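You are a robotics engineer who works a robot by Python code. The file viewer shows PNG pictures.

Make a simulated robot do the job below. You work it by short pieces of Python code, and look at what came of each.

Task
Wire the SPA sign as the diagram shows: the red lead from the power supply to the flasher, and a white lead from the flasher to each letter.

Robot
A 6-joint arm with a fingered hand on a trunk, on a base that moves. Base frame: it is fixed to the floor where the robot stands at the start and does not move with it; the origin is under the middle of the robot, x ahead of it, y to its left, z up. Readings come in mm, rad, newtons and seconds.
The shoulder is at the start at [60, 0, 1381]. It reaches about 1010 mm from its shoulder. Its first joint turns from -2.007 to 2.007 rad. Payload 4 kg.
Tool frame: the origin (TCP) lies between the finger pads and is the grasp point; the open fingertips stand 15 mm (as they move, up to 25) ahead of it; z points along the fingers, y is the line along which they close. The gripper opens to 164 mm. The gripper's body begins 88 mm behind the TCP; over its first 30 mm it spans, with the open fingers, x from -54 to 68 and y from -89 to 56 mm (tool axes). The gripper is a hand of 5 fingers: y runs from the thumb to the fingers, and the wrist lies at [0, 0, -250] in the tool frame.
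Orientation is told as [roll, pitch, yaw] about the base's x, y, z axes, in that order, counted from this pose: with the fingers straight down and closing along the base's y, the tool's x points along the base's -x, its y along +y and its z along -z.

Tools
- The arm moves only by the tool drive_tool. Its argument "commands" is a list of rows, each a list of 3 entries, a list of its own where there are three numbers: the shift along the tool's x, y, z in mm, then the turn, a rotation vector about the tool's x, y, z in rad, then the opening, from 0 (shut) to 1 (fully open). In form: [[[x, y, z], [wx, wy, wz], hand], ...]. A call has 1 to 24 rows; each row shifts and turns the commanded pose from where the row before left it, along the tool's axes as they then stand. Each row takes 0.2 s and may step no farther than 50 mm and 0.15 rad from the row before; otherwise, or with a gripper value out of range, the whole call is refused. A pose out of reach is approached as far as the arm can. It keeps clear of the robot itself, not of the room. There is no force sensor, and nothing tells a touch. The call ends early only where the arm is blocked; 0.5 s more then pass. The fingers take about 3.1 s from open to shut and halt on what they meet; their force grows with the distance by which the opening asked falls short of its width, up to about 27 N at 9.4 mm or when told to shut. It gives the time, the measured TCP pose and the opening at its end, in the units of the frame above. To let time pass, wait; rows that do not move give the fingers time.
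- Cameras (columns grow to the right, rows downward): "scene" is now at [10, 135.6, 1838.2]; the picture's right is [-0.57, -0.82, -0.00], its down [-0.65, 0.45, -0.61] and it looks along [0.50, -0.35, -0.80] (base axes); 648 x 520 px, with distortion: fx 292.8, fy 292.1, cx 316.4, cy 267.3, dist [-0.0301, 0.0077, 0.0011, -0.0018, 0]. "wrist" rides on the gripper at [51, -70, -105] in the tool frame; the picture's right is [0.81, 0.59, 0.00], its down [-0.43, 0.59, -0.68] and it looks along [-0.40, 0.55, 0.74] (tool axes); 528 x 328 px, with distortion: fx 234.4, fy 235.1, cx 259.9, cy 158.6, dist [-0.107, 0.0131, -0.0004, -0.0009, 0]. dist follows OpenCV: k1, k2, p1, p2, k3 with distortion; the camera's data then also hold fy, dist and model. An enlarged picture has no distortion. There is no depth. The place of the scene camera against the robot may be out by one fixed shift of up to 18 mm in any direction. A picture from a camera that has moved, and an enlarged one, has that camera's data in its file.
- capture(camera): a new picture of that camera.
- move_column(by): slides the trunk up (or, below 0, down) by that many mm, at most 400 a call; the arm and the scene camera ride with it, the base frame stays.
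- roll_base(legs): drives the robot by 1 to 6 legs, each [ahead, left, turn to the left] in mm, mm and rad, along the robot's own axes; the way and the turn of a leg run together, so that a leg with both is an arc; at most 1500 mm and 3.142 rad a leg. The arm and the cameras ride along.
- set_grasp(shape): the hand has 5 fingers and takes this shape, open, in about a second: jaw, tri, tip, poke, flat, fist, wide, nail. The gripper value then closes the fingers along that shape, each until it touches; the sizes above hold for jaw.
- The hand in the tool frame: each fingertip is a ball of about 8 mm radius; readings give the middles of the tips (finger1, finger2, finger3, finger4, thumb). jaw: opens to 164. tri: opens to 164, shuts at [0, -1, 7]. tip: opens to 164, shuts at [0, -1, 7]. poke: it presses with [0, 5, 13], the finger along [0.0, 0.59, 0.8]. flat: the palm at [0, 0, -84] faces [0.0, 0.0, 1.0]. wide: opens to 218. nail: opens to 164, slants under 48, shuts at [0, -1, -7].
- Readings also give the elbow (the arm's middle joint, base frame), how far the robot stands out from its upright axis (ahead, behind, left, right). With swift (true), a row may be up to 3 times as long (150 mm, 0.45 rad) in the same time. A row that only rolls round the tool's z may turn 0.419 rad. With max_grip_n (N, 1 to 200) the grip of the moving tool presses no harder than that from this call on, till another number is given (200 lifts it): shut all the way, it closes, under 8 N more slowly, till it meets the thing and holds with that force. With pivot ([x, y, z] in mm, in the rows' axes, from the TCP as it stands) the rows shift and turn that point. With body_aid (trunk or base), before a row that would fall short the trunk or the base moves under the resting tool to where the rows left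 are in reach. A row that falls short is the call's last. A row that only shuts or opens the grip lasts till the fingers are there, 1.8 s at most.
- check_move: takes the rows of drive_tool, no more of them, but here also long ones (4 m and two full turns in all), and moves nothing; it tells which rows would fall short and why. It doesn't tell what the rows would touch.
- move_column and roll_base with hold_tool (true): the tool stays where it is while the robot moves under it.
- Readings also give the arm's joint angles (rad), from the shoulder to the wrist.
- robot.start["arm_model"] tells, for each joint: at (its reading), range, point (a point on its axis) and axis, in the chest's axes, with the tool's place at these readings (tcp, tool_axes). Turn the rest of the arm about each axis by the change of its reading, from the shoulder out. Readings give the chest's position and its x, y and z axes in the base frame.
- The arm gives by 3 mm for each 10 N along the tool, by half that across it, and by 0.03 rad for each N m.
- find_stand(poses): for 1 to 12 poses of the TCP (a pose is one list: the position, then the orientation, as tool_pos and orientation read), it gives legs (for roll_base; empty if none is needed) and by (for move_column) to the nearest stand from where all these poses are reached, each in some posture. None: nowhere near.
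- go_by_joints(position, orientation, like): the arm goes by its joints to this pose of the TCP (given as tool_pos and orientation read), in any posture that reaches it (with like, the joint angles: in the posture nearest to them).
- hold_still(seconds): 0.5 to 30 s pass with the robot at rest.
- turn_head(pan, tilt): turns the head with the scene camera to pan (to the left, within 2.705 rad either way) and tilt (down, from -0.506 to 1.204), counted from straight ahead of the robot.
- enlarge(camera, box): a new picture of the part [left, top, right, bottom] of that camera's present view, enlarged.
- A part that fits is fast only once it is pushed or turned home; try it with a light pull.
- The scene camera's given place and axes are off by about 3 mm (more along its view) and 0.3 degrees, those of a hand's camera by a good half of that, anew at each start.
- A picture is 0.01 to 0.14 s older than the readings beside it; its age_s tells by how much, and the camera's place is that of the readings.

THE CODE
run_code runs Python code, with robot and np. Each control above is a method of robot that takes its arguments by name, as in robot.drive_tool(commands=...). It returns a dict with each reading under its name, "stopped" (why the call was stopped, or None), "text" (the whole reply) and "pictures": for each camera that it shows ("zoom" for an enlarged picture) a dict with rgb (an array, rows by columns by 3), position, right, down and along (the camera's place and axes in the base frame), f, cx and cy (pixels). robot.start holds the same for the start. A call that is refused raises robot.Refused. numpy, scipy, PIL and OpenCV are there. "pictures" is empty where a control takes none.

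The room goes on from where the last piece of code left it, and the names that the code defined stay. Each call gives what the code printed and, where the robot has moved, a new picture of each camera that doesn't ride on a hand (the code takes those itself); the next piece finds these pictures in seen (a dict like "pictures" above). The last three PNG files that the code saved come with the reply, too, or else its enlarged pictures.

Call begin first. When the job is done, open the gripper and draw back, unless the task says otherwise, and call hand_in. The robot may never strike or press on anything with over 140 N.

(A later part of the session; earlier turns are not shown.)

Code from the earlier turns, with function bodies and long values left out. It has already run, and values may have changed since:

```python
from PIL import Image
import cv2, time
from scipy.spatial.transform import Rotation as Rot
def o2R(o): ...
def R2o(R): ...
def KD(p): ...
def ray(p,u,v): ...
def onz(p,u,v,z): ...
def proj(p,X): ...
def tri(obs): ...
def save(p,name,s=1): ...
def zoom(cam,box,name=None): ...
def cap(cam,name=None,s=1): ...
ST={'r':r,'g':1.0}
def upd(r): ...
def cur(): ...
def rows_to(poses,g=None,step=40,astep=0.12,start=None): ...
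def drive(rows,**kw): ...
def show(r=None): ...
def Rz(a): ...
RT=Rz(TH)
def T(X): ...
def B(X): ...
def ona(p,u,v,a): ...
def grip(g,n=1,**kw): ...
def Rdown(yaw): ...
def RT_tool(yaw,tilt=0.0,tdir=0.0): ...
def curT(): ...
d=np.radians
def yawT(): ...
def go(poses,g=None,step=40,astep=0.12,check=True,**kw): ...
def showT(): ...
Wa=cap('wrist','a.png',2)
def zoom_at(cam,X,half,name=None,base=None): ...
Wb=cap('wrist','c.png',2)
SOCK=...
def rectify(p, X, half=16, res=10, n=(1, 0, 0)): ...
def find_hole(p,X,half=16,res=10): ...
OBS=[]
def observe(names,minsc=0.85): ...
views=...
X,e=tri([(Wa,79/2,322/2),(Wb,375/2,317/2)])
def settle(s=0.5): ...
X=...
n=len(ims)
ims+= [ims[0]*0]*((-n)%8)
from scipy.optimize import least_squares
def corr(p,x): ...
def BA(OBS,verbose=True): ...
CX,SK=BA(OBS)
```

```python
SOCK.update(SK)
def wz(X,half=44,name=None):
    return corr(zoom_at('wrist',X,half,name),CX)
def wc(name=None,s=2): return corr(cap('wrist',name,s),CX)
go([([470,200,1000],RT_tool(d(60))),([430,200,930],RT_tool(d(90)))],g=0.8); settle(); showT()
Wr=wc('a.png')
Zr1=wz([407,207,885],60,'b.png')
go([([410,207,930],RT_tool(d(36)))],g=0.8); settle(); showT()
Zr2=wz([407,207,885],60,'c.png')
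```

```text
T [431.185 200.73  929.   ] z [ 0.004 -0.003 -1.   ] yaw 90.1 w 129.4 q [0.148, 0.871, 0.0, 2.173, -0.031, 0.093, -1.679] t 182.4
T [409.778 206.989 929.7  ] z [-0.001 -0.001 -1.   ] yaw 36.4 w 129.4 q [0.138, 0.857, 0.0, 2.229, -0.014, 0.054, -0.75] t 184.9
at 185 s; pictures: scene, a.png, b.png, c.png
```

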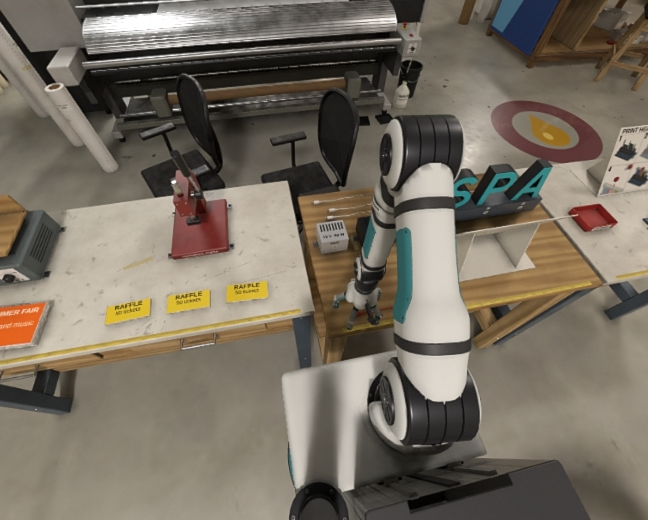

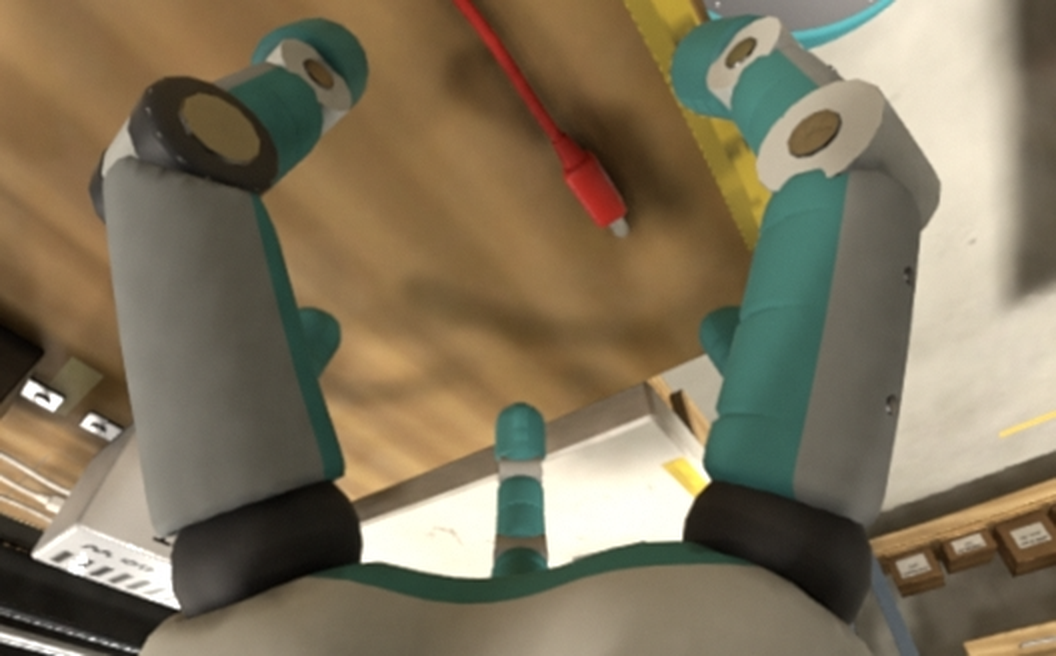

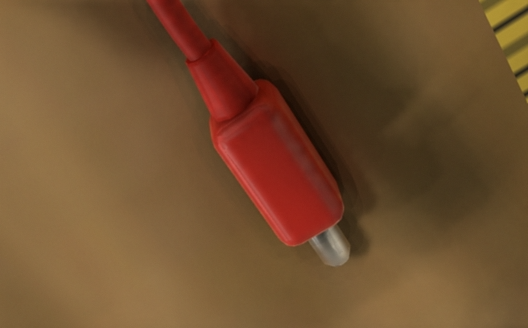

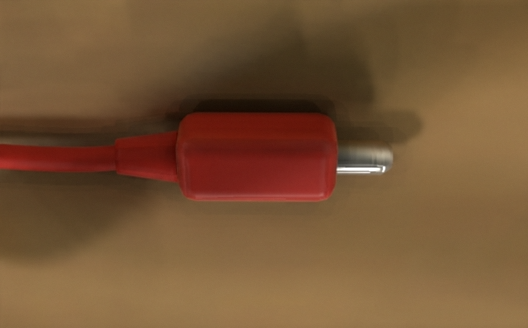

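```python
Xt,e=tri([(Zr1,338,259),(Zr2,393,160)]);Xt=T(Xt);print('tip',Xt,e)
Xr,e=tri([(Zr1,200,53),(Zr2,117,158)]);Xr=T(Xr);print('relief end',Xr,e)
zc=(Xt[2]+Xr[2])/2
for n,uv in [('tip',(393,160)),('front',(337,158)),('rear',(177,157)),('relief',(117,158)),('top edge',(257,113)),('bot edge',(257,201)),('pin a',(360,145)),('pin b',(360,174)),('cab a',(60,146)),('cab b',(60,171))]:
    print(n,T(onz(Zr2,*uv,zc)))
print(T(Zr2['position']))
```

```text
tip [403.048 228.025 886.034] [0.1, 0.1]
relief end [402.726 183.001 886.919] [0.2, 0.2]
tip [402.864 227.994 886.477]
front [402.569 218.81  886.477]
rear [402.574 192.672 886.477]
relief [402.824 182.856 886.477]
top edge [394.821 205.714 886.477]
bot edge [410.656 205.759 886.477]
pin a [400.225 222.401 886.477]
pin b [405.455 222.777 886.477]
cab a [400.746 173.817 886.477]
cab b [405.255 173.234 886.477]
[ 322.238  206.242 1035.783]
at 185 s; pictures: none, as the robot has not moved
```

```python
ZT=880.4
def fine(X,R,tol=0.6,atol=0.005,n=3,**kw):
    for i in range(n):
        p,Rc=cur()
        e=np.linalg.norm(B(X)-p); ea=np.linalg.norm(Rot.from_matrix(Rc.T@R).as_rotvec())
        if e<tol and ea<atol: break
        go([(X,R)],check=False,**kw); settle()
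def tipsT():
    p,R=curT(); return p+np.array(ST['r']['fingertips'])@R.T
r=upd(robot.move_column(by=-150,hold_tool=True))
Rg=RT_tool(d(90))
go([([402.8,178.7,ZT+17+25],Rg)],g=0.27); grip(0.27,2); settle()
fine([402.8,178.7,ZT+17+25],Rg); showT(); print(ST['r']['fingertips'])
W=wc('a.png')
Zs=zoom_at('scene',[402,200,900],54,'b.png')
```

```text
T [402.755 179.363 923.6  ] z [ 0.003 -0.004 -1.   ] yaw 90.1 w 43.6 q [0.215, 0.412, 0.0, 2.388, -0.014, 0.335, -1.768] t 193.9
[[28.1, -8.9, 7.8], [18.0, 24.8, 7.5], [-16.8, 23.8, 7.1], [-28.8, -9.3, 5.9], [0.0, -29.8, 7.2]]
at 194 s; pictures: scene, a.png, b.png
```

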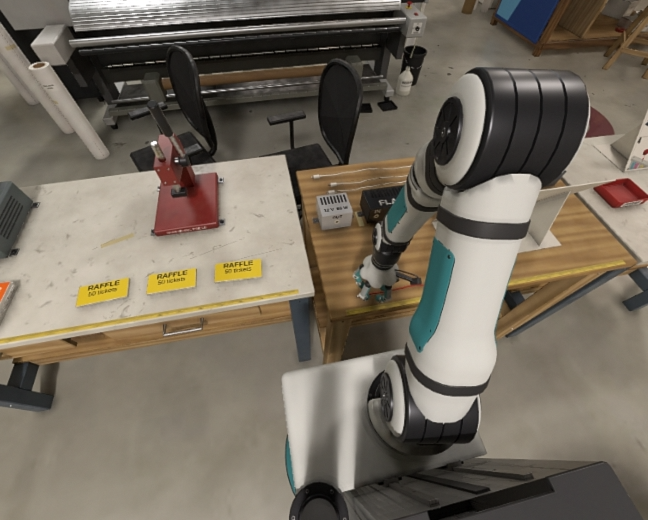

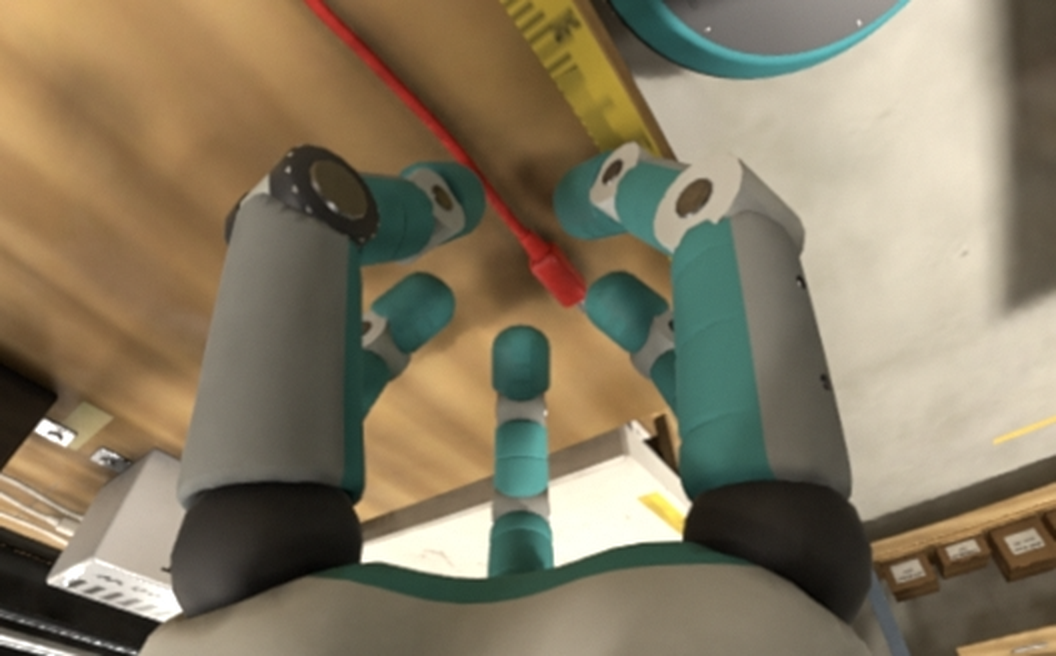

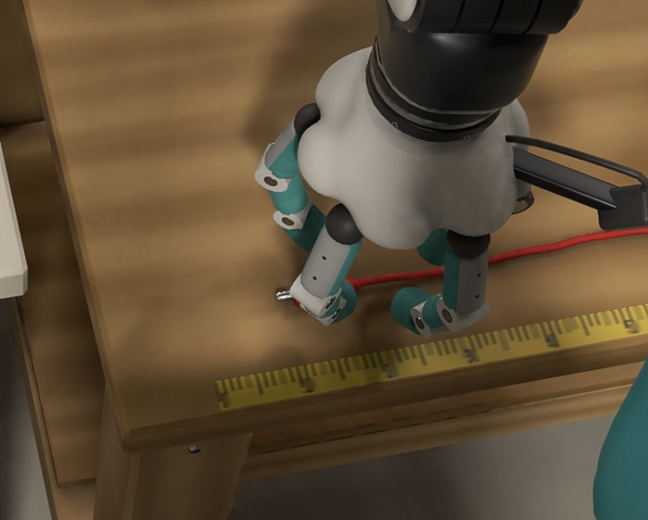

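```python
go([([402.8,178.7,ZT+17.5],Rg)],step=10); settle(); fine([402.8,178.7,ZT+17.5],Rg); showT(); print(ST['r']['fingertips'])
W=wc('a.png')
r=grip(0.0,3,max_grip_n=10); settle(); showT(); print(ST['r']['fingertips'])
W=wc('b.png')
Zs=zoom_at('scene',[402,200,900],54,'c.png')
```

```text
T [401.376 177.957 897.9  ] z [-0.001  0.002 -1.   ] yaw 90.1 w 43.4 q [0.225, 0.489, 0.0, 2.37, 0.014, 0.283, -1.801] t 198.7
[[28.1, -8.9, 7.8], [18.0, 24.8, 7.5], [-16.8, 23.8, 7.1], [-28.8, -9.3, 5.9], [-0.8, -31.1, 7.5]]
T [402.139 178.474 899.9  ] z [-0.003  0.007 -1.   ] yaw 90.1 w 0.0 q [0.227, 0.485, 0.0, 2.37, 0.024, 0.288, -1.812] t 201.6
[[8.4, -3.1, 11.1], [6.5, 8.2, 11.1], [-4.2, 6.7, 9.5], [-9.2, -1.8, 11.4], [0.0, -9.2, 7.6]]
at 202 s; pictures: scene, a.png, b.png, c.png
```

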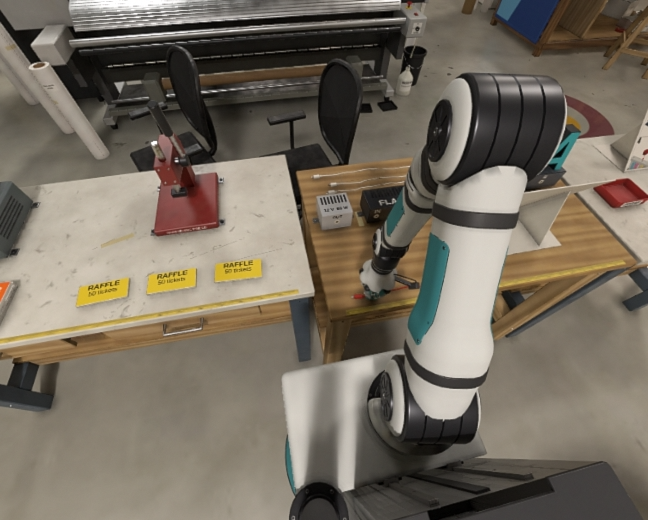

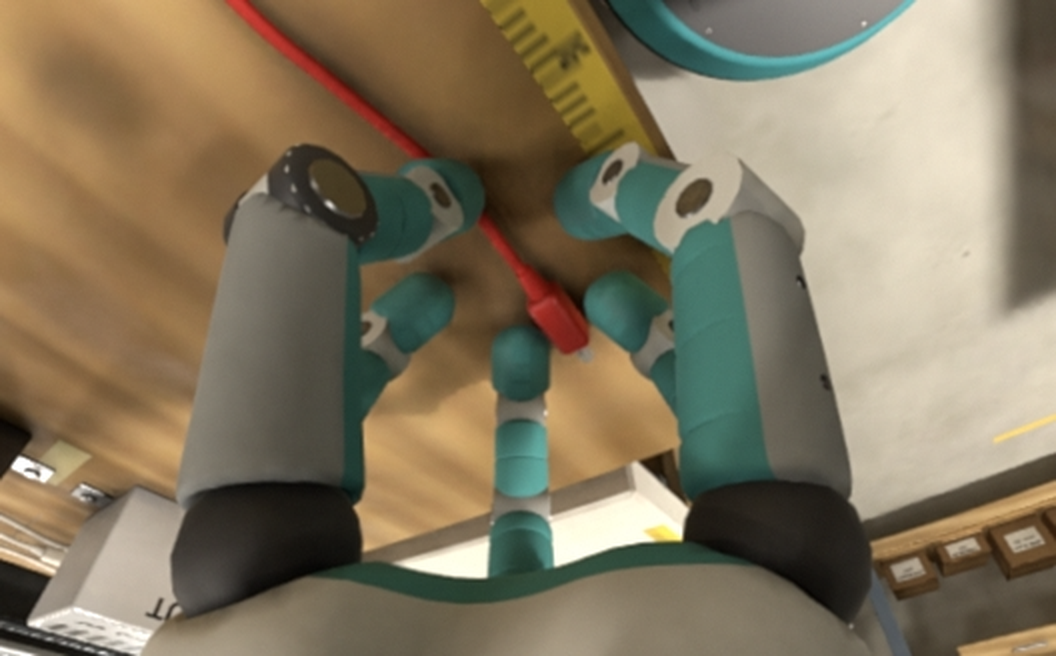

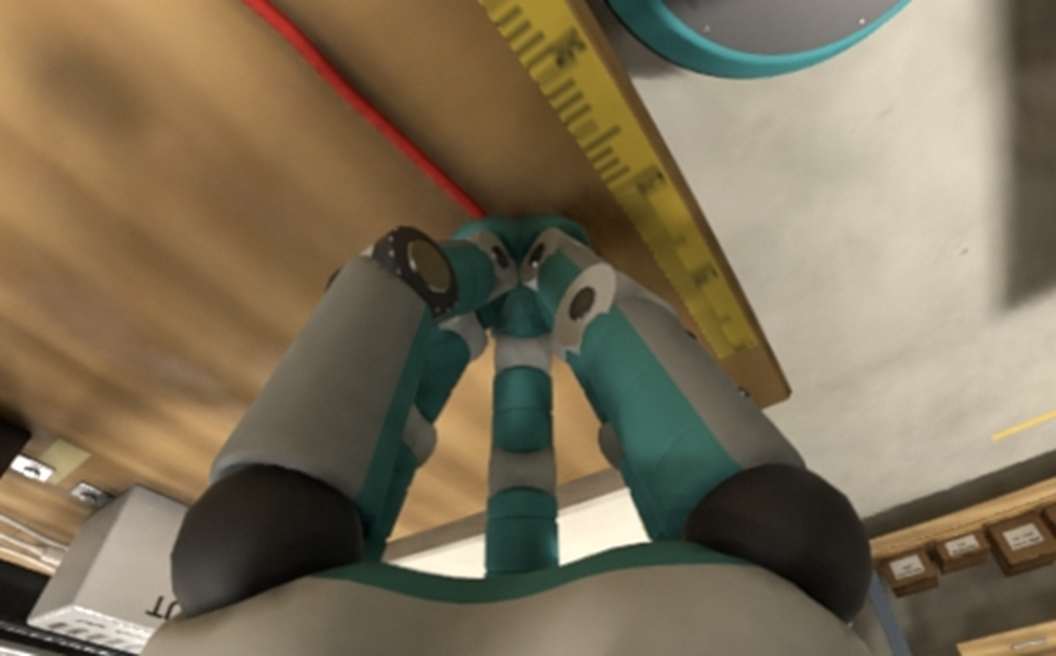

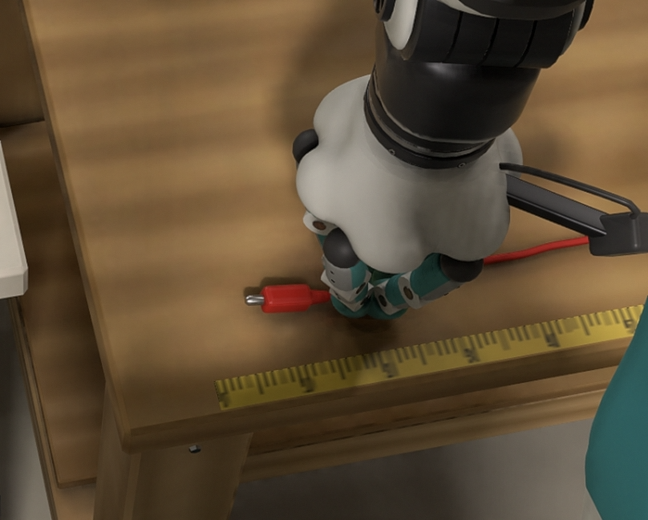

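```python
p,_=curT()
go([(p+[0,0,5],Rg)],g=0.0,check=False,max_grip_n=200)
grip(0.27,2)
go([(p+[0,0,30],Rg)],check=False); settle()
W=wc('a.png')
def toolcam():
    W0=cap('wrist'); p,R=cur()
    q={k:v for k,v in W0.items() if k!='rgb'}
    q['position']=R.T@(W0['position']-p)
    for k in ('right','down','along'): q[k]=R.T@W0[k]
    return q
TC=toolcam(); print(TC)
er=np.array([np.cos(d(-18)),np.sin(d(-18)),0]); en=np.array([np.sin(d(-18)),-np.cos(d(-18)),0])
for nm,L in [('PIP',[(801,139),(814,133),(694,198),(581,301)]),('DIP',[(773,22),(741,52),(612,172),(537,258)])]:
    for u,v in L:
        o,dd=ray(TC,u/2,v/2); X=o+dd*(8.5-o@en)/(dd@en); print(nm,'r %.1f z %.1f'%(X@er,X[2]))
```

```text
{'position': array([  51.558,  -68.435, -105.14 ]), 'right': array([ 0.809,  0.587, -0.001]), 'down': array([-0.432,  0.595, -0.678]), 'along': array([-0.398,  0.549,  0.735]), 'f': 234.4, 'cx': 259.9, 'cy': 158.6, 'fy': 235.1, 'dist': array([-0.107,  0.013, -0.   , -0.001,  0.   ]), 'model': 'radial', 'age_s': 0.028}
PIP r 73.8 z -49.8
PIP r 75.2 z -50.7
PIP r 58.6 z -42.9
PIP r 32.8 z -42.2
DIP r 84.4 z -21.2
DIP r 78.0 z -20.2
DIP r 46.8 z -14.6
DIP r 21.2 z -16.0
at 205 s; pictures: scene, a.png
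```

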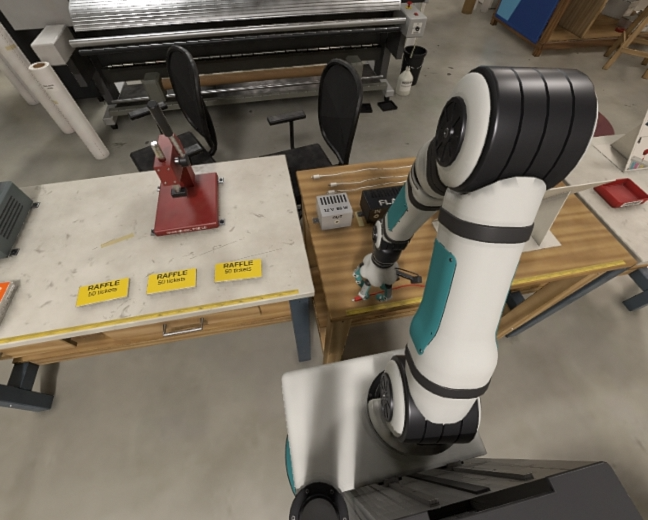

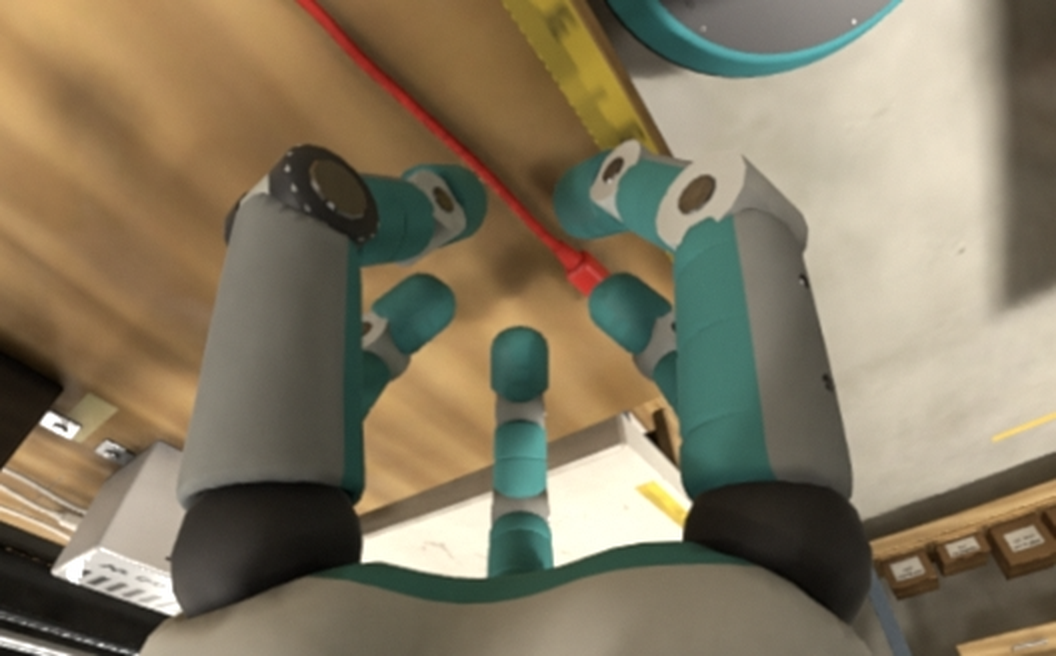

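```python
def topview(p,X,half=35,res=8,z=None,yaw=0.0):
    # plan view of plane z round X: up=heading yaw, left=heading yaw+90
    z=X[2] if z is None else z
    s=np.arange(-half*res,half*res+1)/res
    ll,ff=np.meshgrid(-s,-s)
    c,sn=np.cos(yaw),np.sin(yaw)
    pts=np.stack([X[0]+c*ff.ravel()-sn*ll.ravel(),X[1]+sn*ff.ravel()+c*ll.ravel(),np.full(ll.size,z)],1)@RT.T
    uv=proj(p,pts).reshape(ll.shape+(2,)).astype(np.float32)
    return cv2.remap(p['rgb'],uv[...,0],uv[...,1],cv2.INTER_CUBIC)
def grid(im,half,res,stepmm=10):
    im=im.copy(); n=im.shape[0]
    for k in np.arange(-(half//stepmm)*stepmm,half+1,stepmm):
        i=int((half+k)*res)
        col=(0,255,255) if k==0 else (0,160,255)
        if 0<=i<n:
            im[i,::4]=col; im[::4,i]=col
    return im
go([([402.8,215,930],Rg)],g=0.7); grip(0.7,2); settle()
Z=wz([402.8,220,886.4],70)
Image.fromarray(grid(topview(Z,[402.8,220,886.4],yaw=d(90)),35,8)).save('a.png')
save(Z,'b.png')
```

```text
at 207 s; pictures: scene, a.png, b.png
```

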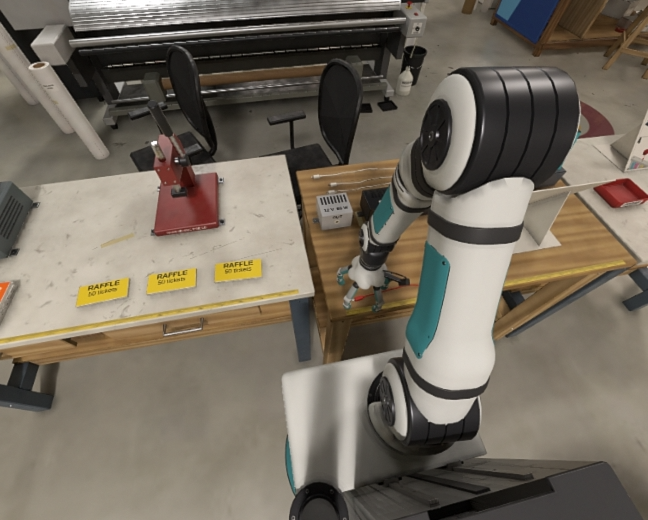

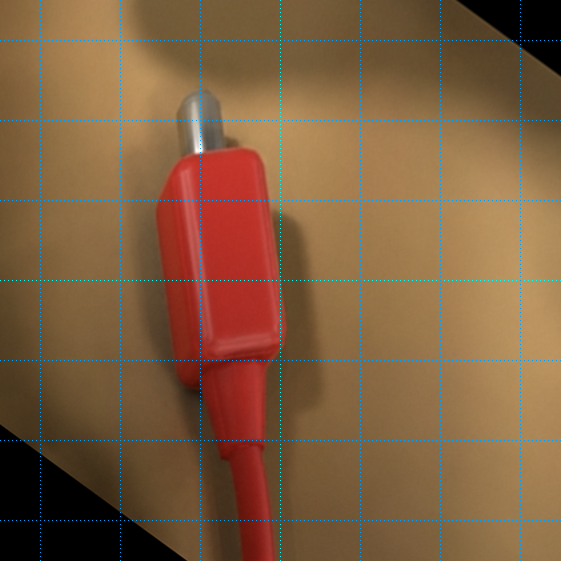

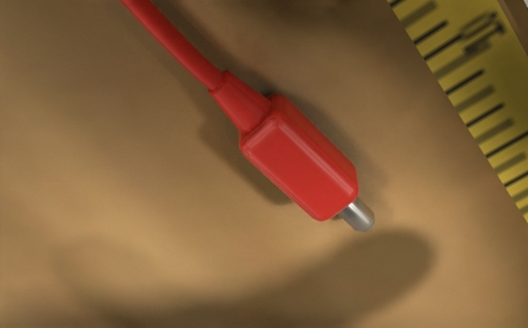

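```python
def px2T(X,yaw,px,half=35,res=8):
    f=half-px[1]/res; l=half-px[0]/res
    c,s=np.cos(yaw),np.sin(yaw)
    return np.array([X[0]+c*f-s*l,X[1]+s*f+c*l,X[2]])
def plug_from(X,yaw,tp,rp,**k):
    t=px2T(X,yaw,tp,**k); r_=px2T(X,yaw,rp,**k)
    h=np.arctan2(*(t-r_)[1::-1]); print('tip',t,'heading %.1f len %.1f'%(np.degrees(h),np.linalg.norm(t-r_)))
    return t,h
tip,h=plug_from([402.8,220,886.4],d(90),(198,90),(243,450))
u=np.array([np.cos(h),np.sin(h),0])
Rg=RT_tool(h)
G=tip-u*(25.5+19.3); G[2]=ZT+17
go([(G+[0,0,22],Rg)],g=0.27); grip(0.27,2); settle(); fine(G+[0,0,22],Rg)
go([(G,Rg)],step=8); settle(); fine(G,Rg); showT()
ims=[]
def wtool(box=(215,95,345,200)):
    return corr(zoom('wrist',box),CX)
ims.append(wtool()['rgb'])
for g in [0.22,0.185,0.14]:
    grip(g,3); settle(); showT(); print(ST['r']['fingertips']); ims.append(wtool()['rgb'])
Image.fromarray(np.vstack([np.hstack(ims[:2]),np.hstack(ims[2:])])).save('a.png')
Zs=zoom_at('scene',[395,210,890],54,'c.png')
```

```text
tip [392.55 243.75 886.4 ] heading 97.1 len 45.4
T [397.469 197.06  897.6  ] z [ 0.002 -0.006 -1.   ] yaw 97.4 w 43.3 q [0.164, 0.483, 0.0, 2.393, -0.024, 0.262, -1.833] t 217.2
T [397.945 200.475 898.   ] z [ 0.001  0.    -1.   ] yaw 96.9 w 36.4 q [0.168, 0.485, 0.0, 2.393, 0.012, 0.262, -1.862] t 219.6
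[[24.1, -7.5, 5.3], [14.7, 20.7, 6.2], [-14.5, 21.4, 6.5], [-25.0, -7.6, 5.9], [-0.1, -25.2, 5.6]]
T [397.439 199.307 897.1  ] z [ 0.001  0.002 -1.   ] yaw 96.9 w 30.3 q [0.168, 0.485, 0.0, 2.393, 0.016, 0.262, -1.866] t 221.9
[[22.1, -7.1, 7.6], [13.8, 19.1, 6.1], [-13.8, 18.5, 6.7], [-21.8, -6.8, 7.0], [0.4, -21.8, 6.2]]
T [397.29  199.141 897.1  ] z [ 0.001  0.002 -1.   ] yaw 96.9 w 22.5 q [0.169, 0.485, 0.0, 2.393, 0.019, 0.262, -1.871] t 224.2
[[18.1, -5.7, 6.4], [12.1, 15.0, 6.1], [-11.3, 15.5, 7.4], [-18.1, -5.8, 6.8], [-0.5, -17.6, 6.0]]
at 225 s; pictures: scene, a.png, c.png
```

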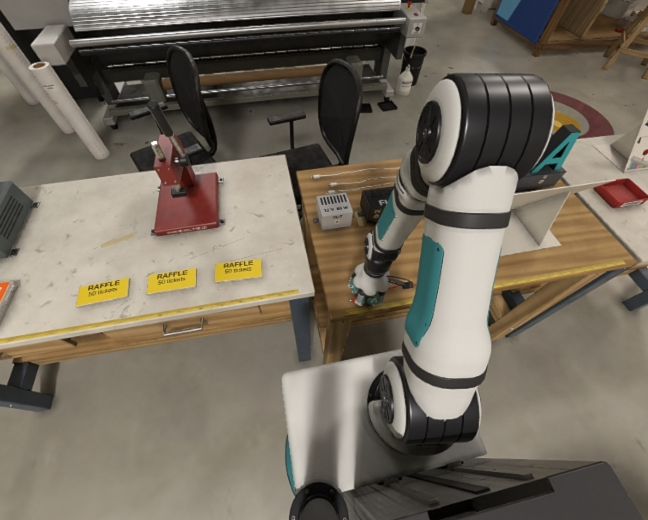

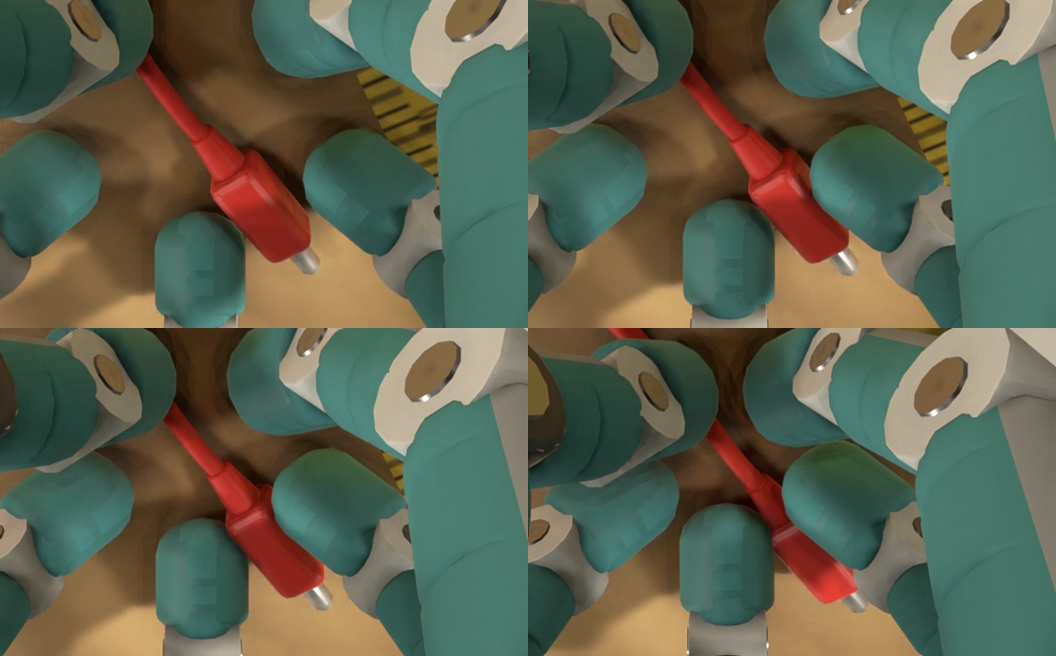

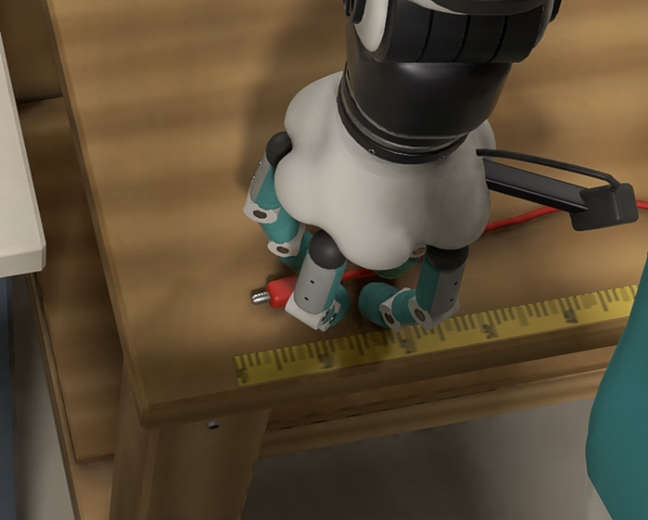

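```python
def tool_pt(p,uv,z):
    P_,R=cur(); o,dd=ray(p,*uv); o=R.T@(o-P_); dd=R.T@dd
    return o+dd*(z-o[2])/dd[2]
Z=wtool()
for uv in [(311,268),(320,268),(323,275),(330,277)]: print(tool_pt(Z,uv,10.7))
p,_=curT()
go([(p+[0,0,15],Rg)],step=5); settle(); showT(); print(ST['r']['fingertips'])
save(wtool(),'a.png')
Zs=zoom_at('scene',[395,210,900],54,'c.png')
```

```text
[-2.154 51.136 10.7  ]
[-0.4   52.412 10.7  ]
[-1.066 55.068 10.7  ]
[-0.047 56.719 10.7  ]
T [396.957 199.439 909.2  ] z [-0.     0.003 -1.   ] yaw 97.4 w 22.6 q [0.168, 0.447, 0.0, 2.4, 0.014, 0.295, -1.874] t 226.3
[[18.1, -5.7, 6.4], [11.2, 16.7, 6.9], [-11.3, 15.3, 7.8], [-18.1, -5.8, 6.8], [0.7, -20.1, 6.8]]
at 226 s; pictures: scene, a.png, c.png
```

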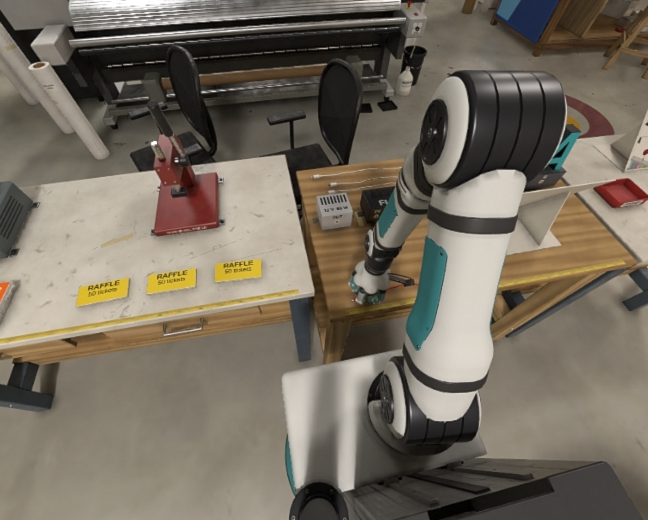

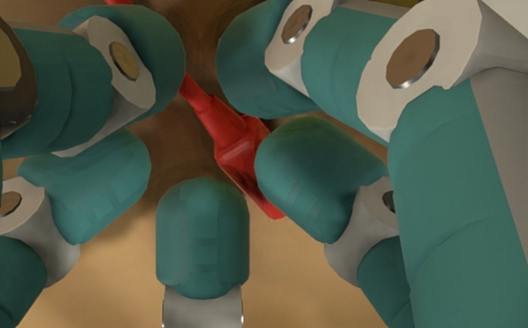

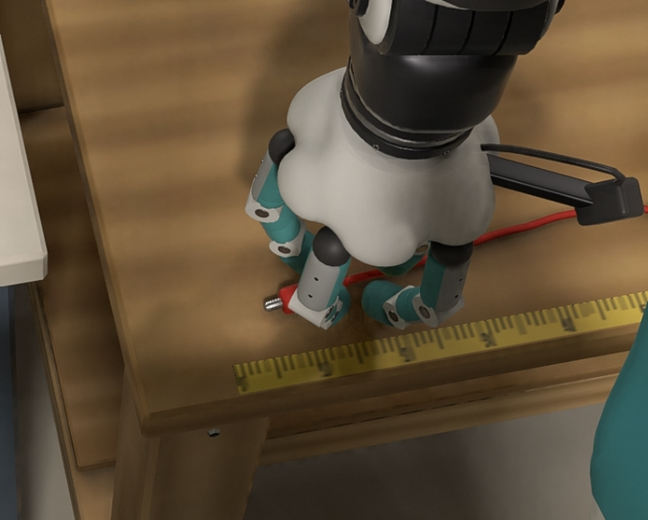

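```python
def look_plug(X,h,name='a.png',dz=43,g=0.7):
    X=np.array([X[0],X[1],ZT+6.0])
    u=np.array([np.cos(h),np.sin(h),0])
    go([(X-u*5+[0,0,dz],RT_tool(h))],g=g); grip(g,2); settle()
    Z=wz(X,70)
    Image.fromarray(grid(topview(Z,X,yaw=h),35,8)).save(name)
    return X,h,Z
LX,LH,Z=look_plug([394,225],d(97))
```

```text
at 229 s; pictures: scene, a.png
```

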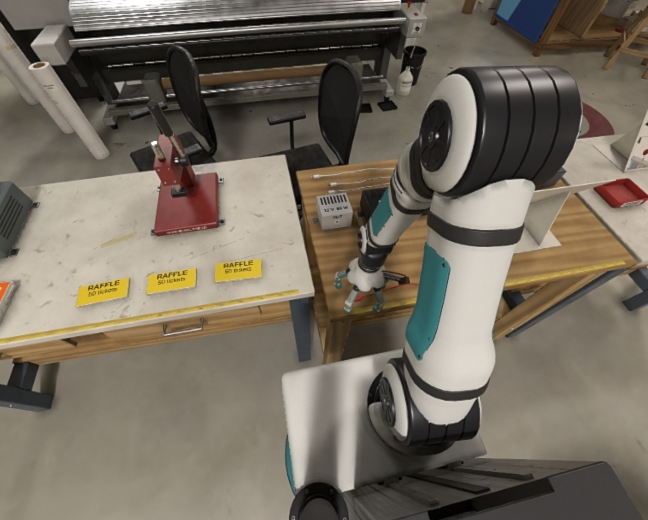

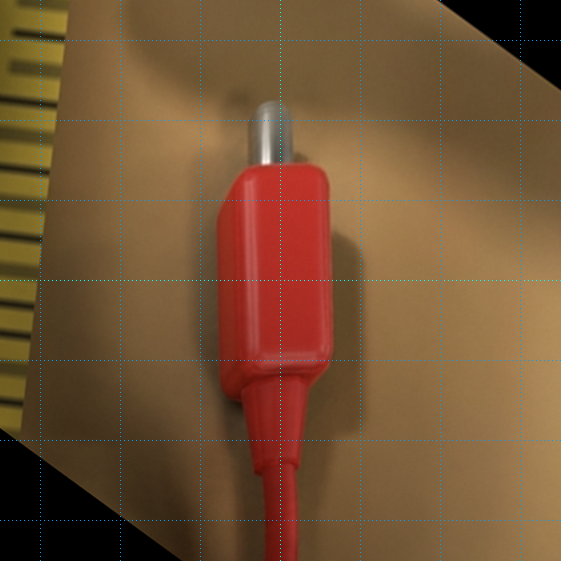

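```python
tip,h=plug_from(LX,LH,(270,102),(276,466))
CT=np.array([0,19.3,7.])
def grasp_pose(tip,h,back=28.0,tilt=7,hz=9.0):
    u=np.array([np.cos(h),np.sin(h),0])
    Rg=RT_tool(h,d(tilt),h+np.pi)
    C=tip-u*back; C[2]=ZT+hz
    return C-RT.T@Rg@CT,Rg
G,Rg=grasp_pose(tip,h)
go([(G+[0,0,22],Rg)],g=0.27); grip(0.27,2); settle(); fine(G+[0,0,22],Rg)
go([(G+[0,0,4],Rg)],step=8); settle(); fine(G+[0,0,4],Rg); go([(G,Rg)]); settle(); showT(); print(G)
ims=[wtool()['rgb']]
for g in [0.22,0.18,0.14]:
    grip(g,3); settle(); showT(); print(ST['r']['fingertips']); ims.append(wtool()['rgb'])
Image.fromarray(np.vstack([np.hstack(ims[:2]),np.hstack(ims[2:])])).save('a.png')
```

```text
tip [390.048 246.932 886.4  ] heading 97.9 len 45.5
T [394.33  202.271 897.8  ] z [ 0.015 -0.12  -0.993] yaw 98.1 w 44.5 q [0.072, 0.475, 0.0, 2.421, -0.487, 0.253, -1.302] t 240.0
[396.447 201.073 898.7  ]
T [394.33  202.271 897.8  ] z [ 0.015 -0.12  -0.993] yaw 98.1 w 36.4 q [0.072, 0.475, 0.0, 2.421, -0.487, 0.253, -1.3] t 241.8
[[24.7, -8.6, 5.6], [15.7, 20.9, 6.0], [-14.7, 20.7, 7.5], [-25.3, -6.9, 6.0], [0.0, -26.2, 7.1]]
T [395.111 202.472 898.9  ] z [ 0.014 -0.117 -0.993] yaw 98.0 w 29.3 q [0.072, 0.473, 0.0, 2.421, -0.483, 0.253, -1.306] t 243.6
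[[21.8, -7.3, 5.3], [13.4, 19.0, 7.2], [-14.8, 20.1, 6.7], [-22.4, -7.0, 7.4], [1.1, -23.0, 7.3]]
T [395.76  202.191 899.4  ] z [ 0.014 -0.119 -0.993] yaw 98.0 w 22.1 q [0.072, 0.473, 0.0, 2.421, -0.485, 0.255, -1.302] t 245.6
[[19.6, -6.0, 6.8], [12.1, 17.6, 6.9], [-12.2, 17.0, 7.8], [-18.0, -6.0, 5.7], [0.4, -19.9, 6.7]]
at 246 s; pictures: scene, a.png
```

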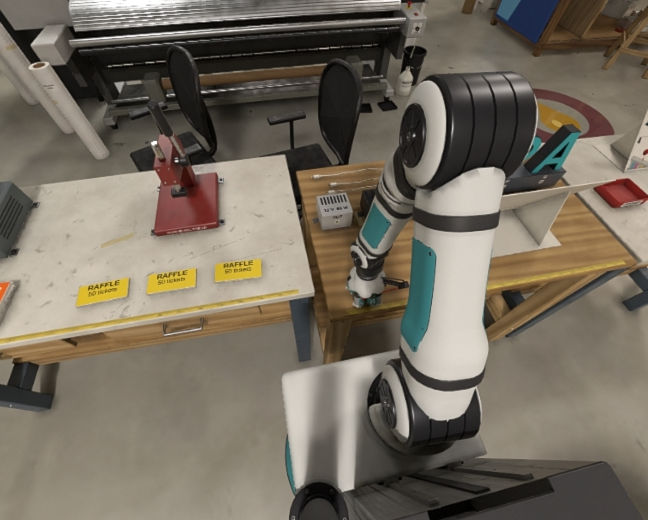

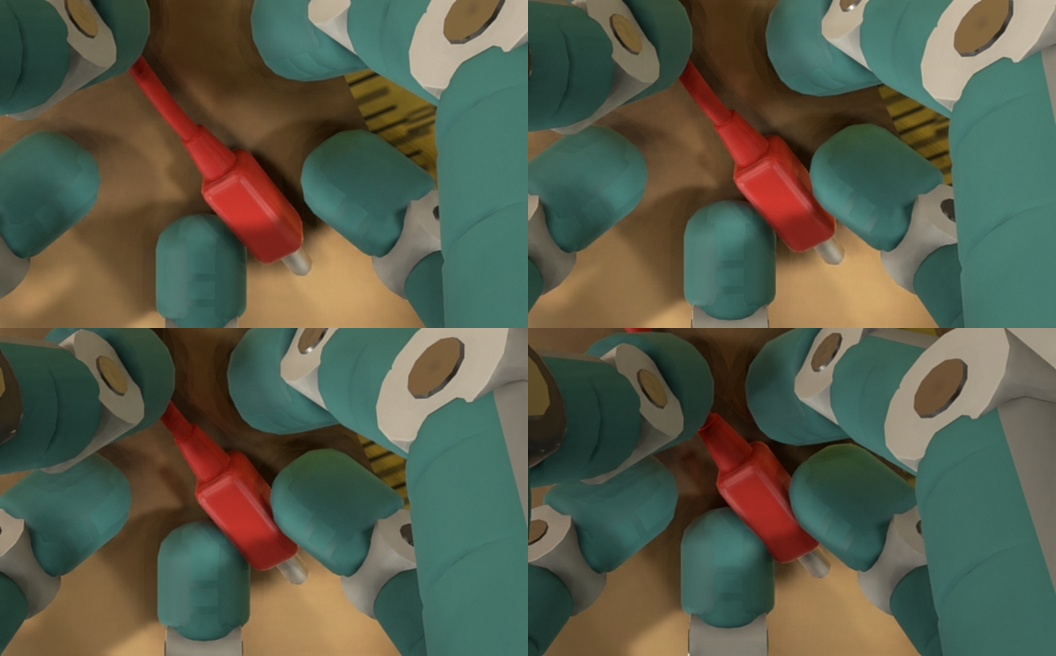

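```python
Z=wtool()
for uv in [(303,270),(307,258),(298,250),(293,244)]: print(tool_pt(Z,uv,7+3-28*np.sin(d(7))))
p,_=curT()
go([(p+[0,0,40],Rg)],step=8); settle(); showT(); print(ST['r']['fingertips'])
save(wtool(),'a.png')
Zs=zoom_at('scene',[395,210,930],54,'c.png')
```

```text
[-1.001 43.511  6.588]
[ 1.803 40.532  6.588]
[ 1.505 37.058  6.588]
[ 1.6   34.731  6.588]
T [395.01  200.281 938.6  ] z [ 0.022 -0.122 -0.992] yaw 98.0 w 23.4 q [0.075, 0.34, 0.0, 2.45, -0.365, 0.34, -1.431] t 247.9
[[19.6, -6.0, 6.8], [11.7, 14.6, 7.4], [-12.1, 14.3, 6.3], [-18.0, -6.0, 5.7], [0.3, -19.4, 5.7]]
at 248 s; pictures: scene, a.png, c.png
```

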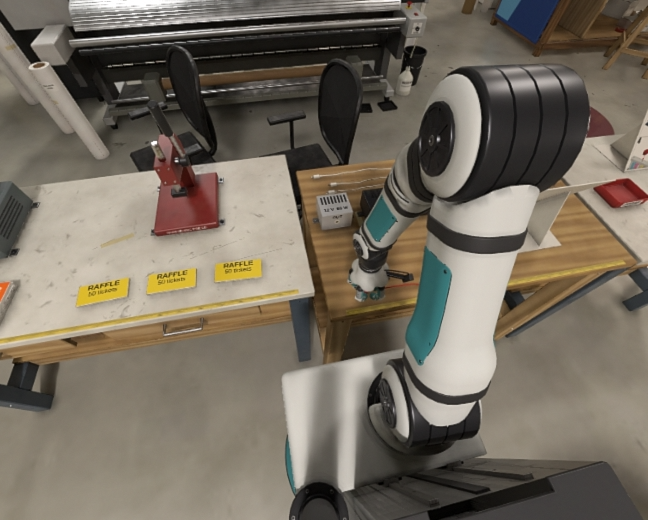

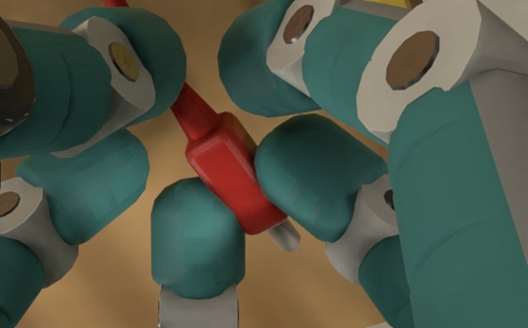

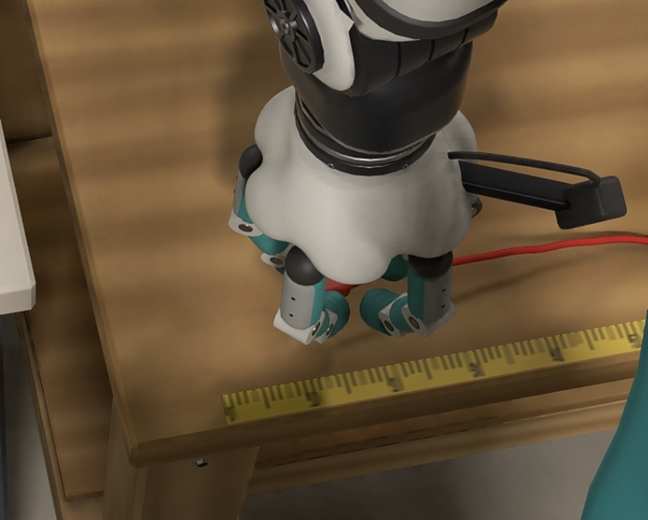

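```python
p,_=curT()
go([(p+[0,0,-28],Rg)],step=8); settle(); showT()
ims=[wtool()['rgb']]
for g in [0.10,0.06,0.02]:
    grip(g,3); settle(); showT(); print(ST['r']['fingertips']); ims.append(wtool()['rgb'])
Image.fromarray(np.vstack([np.hstack(ims[:2]),np.hstack(ims[2:])])).save('a.png')
Zs=zoom_at('scene',[395,210,900],54,'c.png')
```

```text
T [395.459 201.32  908.8  ] z [ 0.022 -0.122 -0.992] yaw 98.0 w 23.8 q [0.073, 0.435, 0.0, 2.433, -0.466, 0.269, -1.325] t 249.9
T [395.552 201.356 908.8  ] z [ 0.022 -0.122 -0.992] yaw 98.0 w 20.0 q [0.073, 0.435, 0.0, 2.433, -0.466, 0.269, -1.325] t 252.0
[[8.1, -3.1, 2.2], [11.7, 9.3, 3.7], [-10.9, 8.7, 3.5], [-9.2, -2.9, 2.4], [0.3, -11.2, 2.7]]
T [395.589 201.263 908.8  ] z [ 0.022 -0.122 -0.992] yaw 98.0 w 20.5 q [0.073, 0.435, 0.0, 2.433, -0.466, 0.269, -1.325] t 258.3
[[8.1, -3.1, 2.2], [12.4, 7.6, 3.6], [-11.7, 7.2, 2.6], [-9.2, -2.9, 2.4], [0.0, -8.7, 1.2]]
T [395.589 201.263 908.8  ] z [ 0.022 -0.122 -0.992] yaw 98.0 w 20.5 q [0.073, 0.435, 0.0, 2.433, -0.466, 0.269, -1.325] t 265.3
[[8.1, -3.1, 2.2], [12.4, 7.6, 3.6], [-10.8, 7.6, 4.2], [-9.2, -2.9, 2.4], [0.0, -8.7, 1.2]]
at 267 s; pictures: scene, a.png, c.png
```

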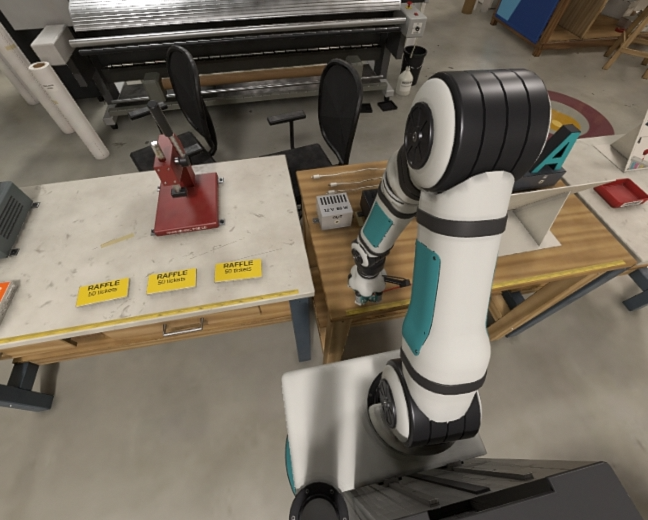

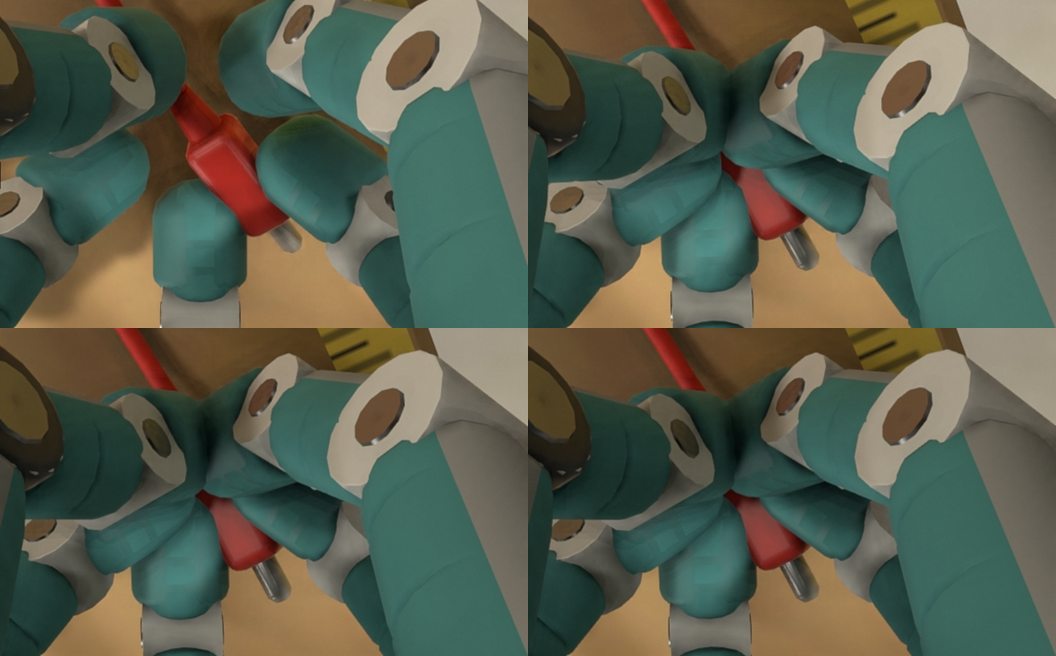

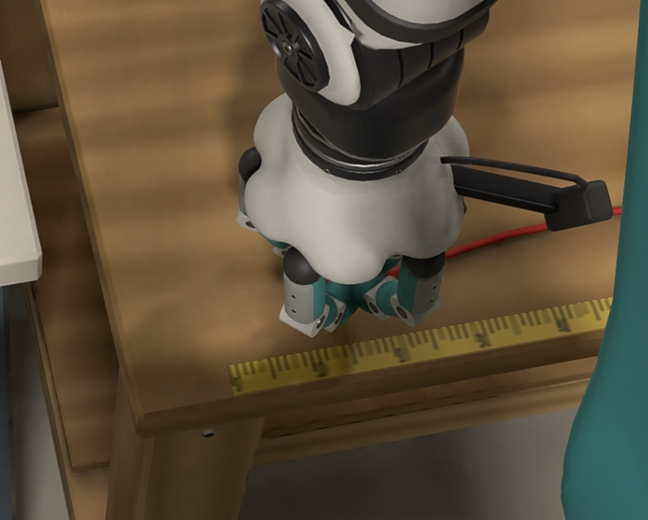

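```python
p,_=curT()
go([(p+[0,0,-7],Rg)],step=8); settle()
grip(0.3,3); settle()
go([(p+[0,0,25],Rg)],step=8); settle()
LX,LH,Z=look_plug([392,222],d(98))
```

```text
at 277 s; pictures: scene, a.png
```

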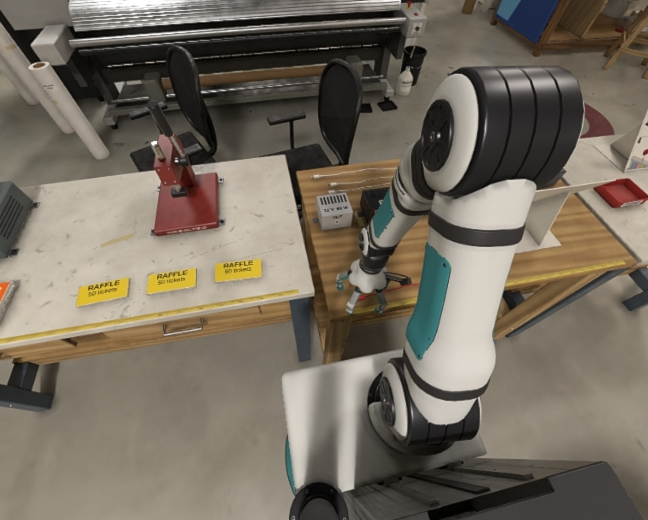

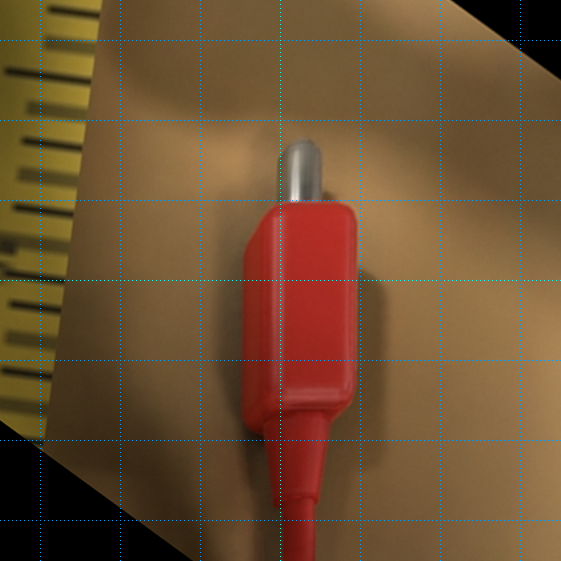

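```python
tipR,hR=plug_from(LX,LH,(302,138),(295,501))
ref=None; L=[]
for i in range(8):
    ax=[[2,0,0],[0,2,0],[0,0,-2],[0.5,0,0]][i%4]
    upd(robot.drive_tool(commands=[[ax,[0,0,0],0.7]])); 
    z1=zoom('wrist',(240,60,372,142))
    upd(robot.drive_tool(commands=[[[-a for a in ax],[0,0,0],0.7]])); settle()
    z=zoom('wrist',(240,60,372,142))
    f=lambda z:(z['rgb'][...,0].astype(np.float32)-z['rgb'][...,1]).clip(50,110)
    def cen(z):
        w=f(z)-50; w[:60]=0; yy,xx=np.mgrid[:w.shape[0],:w.shape[1]]; return np.array([(w*xx).sum(),(w*yy).sum()])/w.sum()
    print(ax,cen(z1),cen(z),curT()[0]); L.append(curT()[0])
print(np.std(L,0)); save(z,'a.png')
```

```text
tip [392.253 239.96  886.4  ] heading 96.9 len 45.4
[2, 0, 0] [ 57.625 223.468] [ 63.562 215.447] [391.607 214.852 927.8  ]
[0, 2, 0] [ 60.648 209.272] [ 64.149 217.36 ] [391.96  214.776 928.5  ]
[0, 0, -2] [ 64.931 208.847] [ 64.63 215.28] [393.295 214.122 929.   ]
[0.5, 0, 0] [ 64.913 215.386] [ 65.123 216.817] [393.295 214.122 929.   ]
[2, 0, 0] [ 58.912 225.116] [ 64.736 218.952] [391.534 215.038 926.8  ]
[0, 2, 0] [ 60.539 208.277] [ 64.934 213.992] [393.188 215.478 928.6  ]
[0, 0, -2] [ 63.146 206.777] [ 62.33  213.896] [392.349 214.608 928.4  ]
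[0.5, 0, 0] [ 62.678 214.64 ] [ 62.669 215.171] [392.349 214.608 928.4  ]
[0.688 0.423 0.673]
at 289 s; pictures: scene, a.png
```

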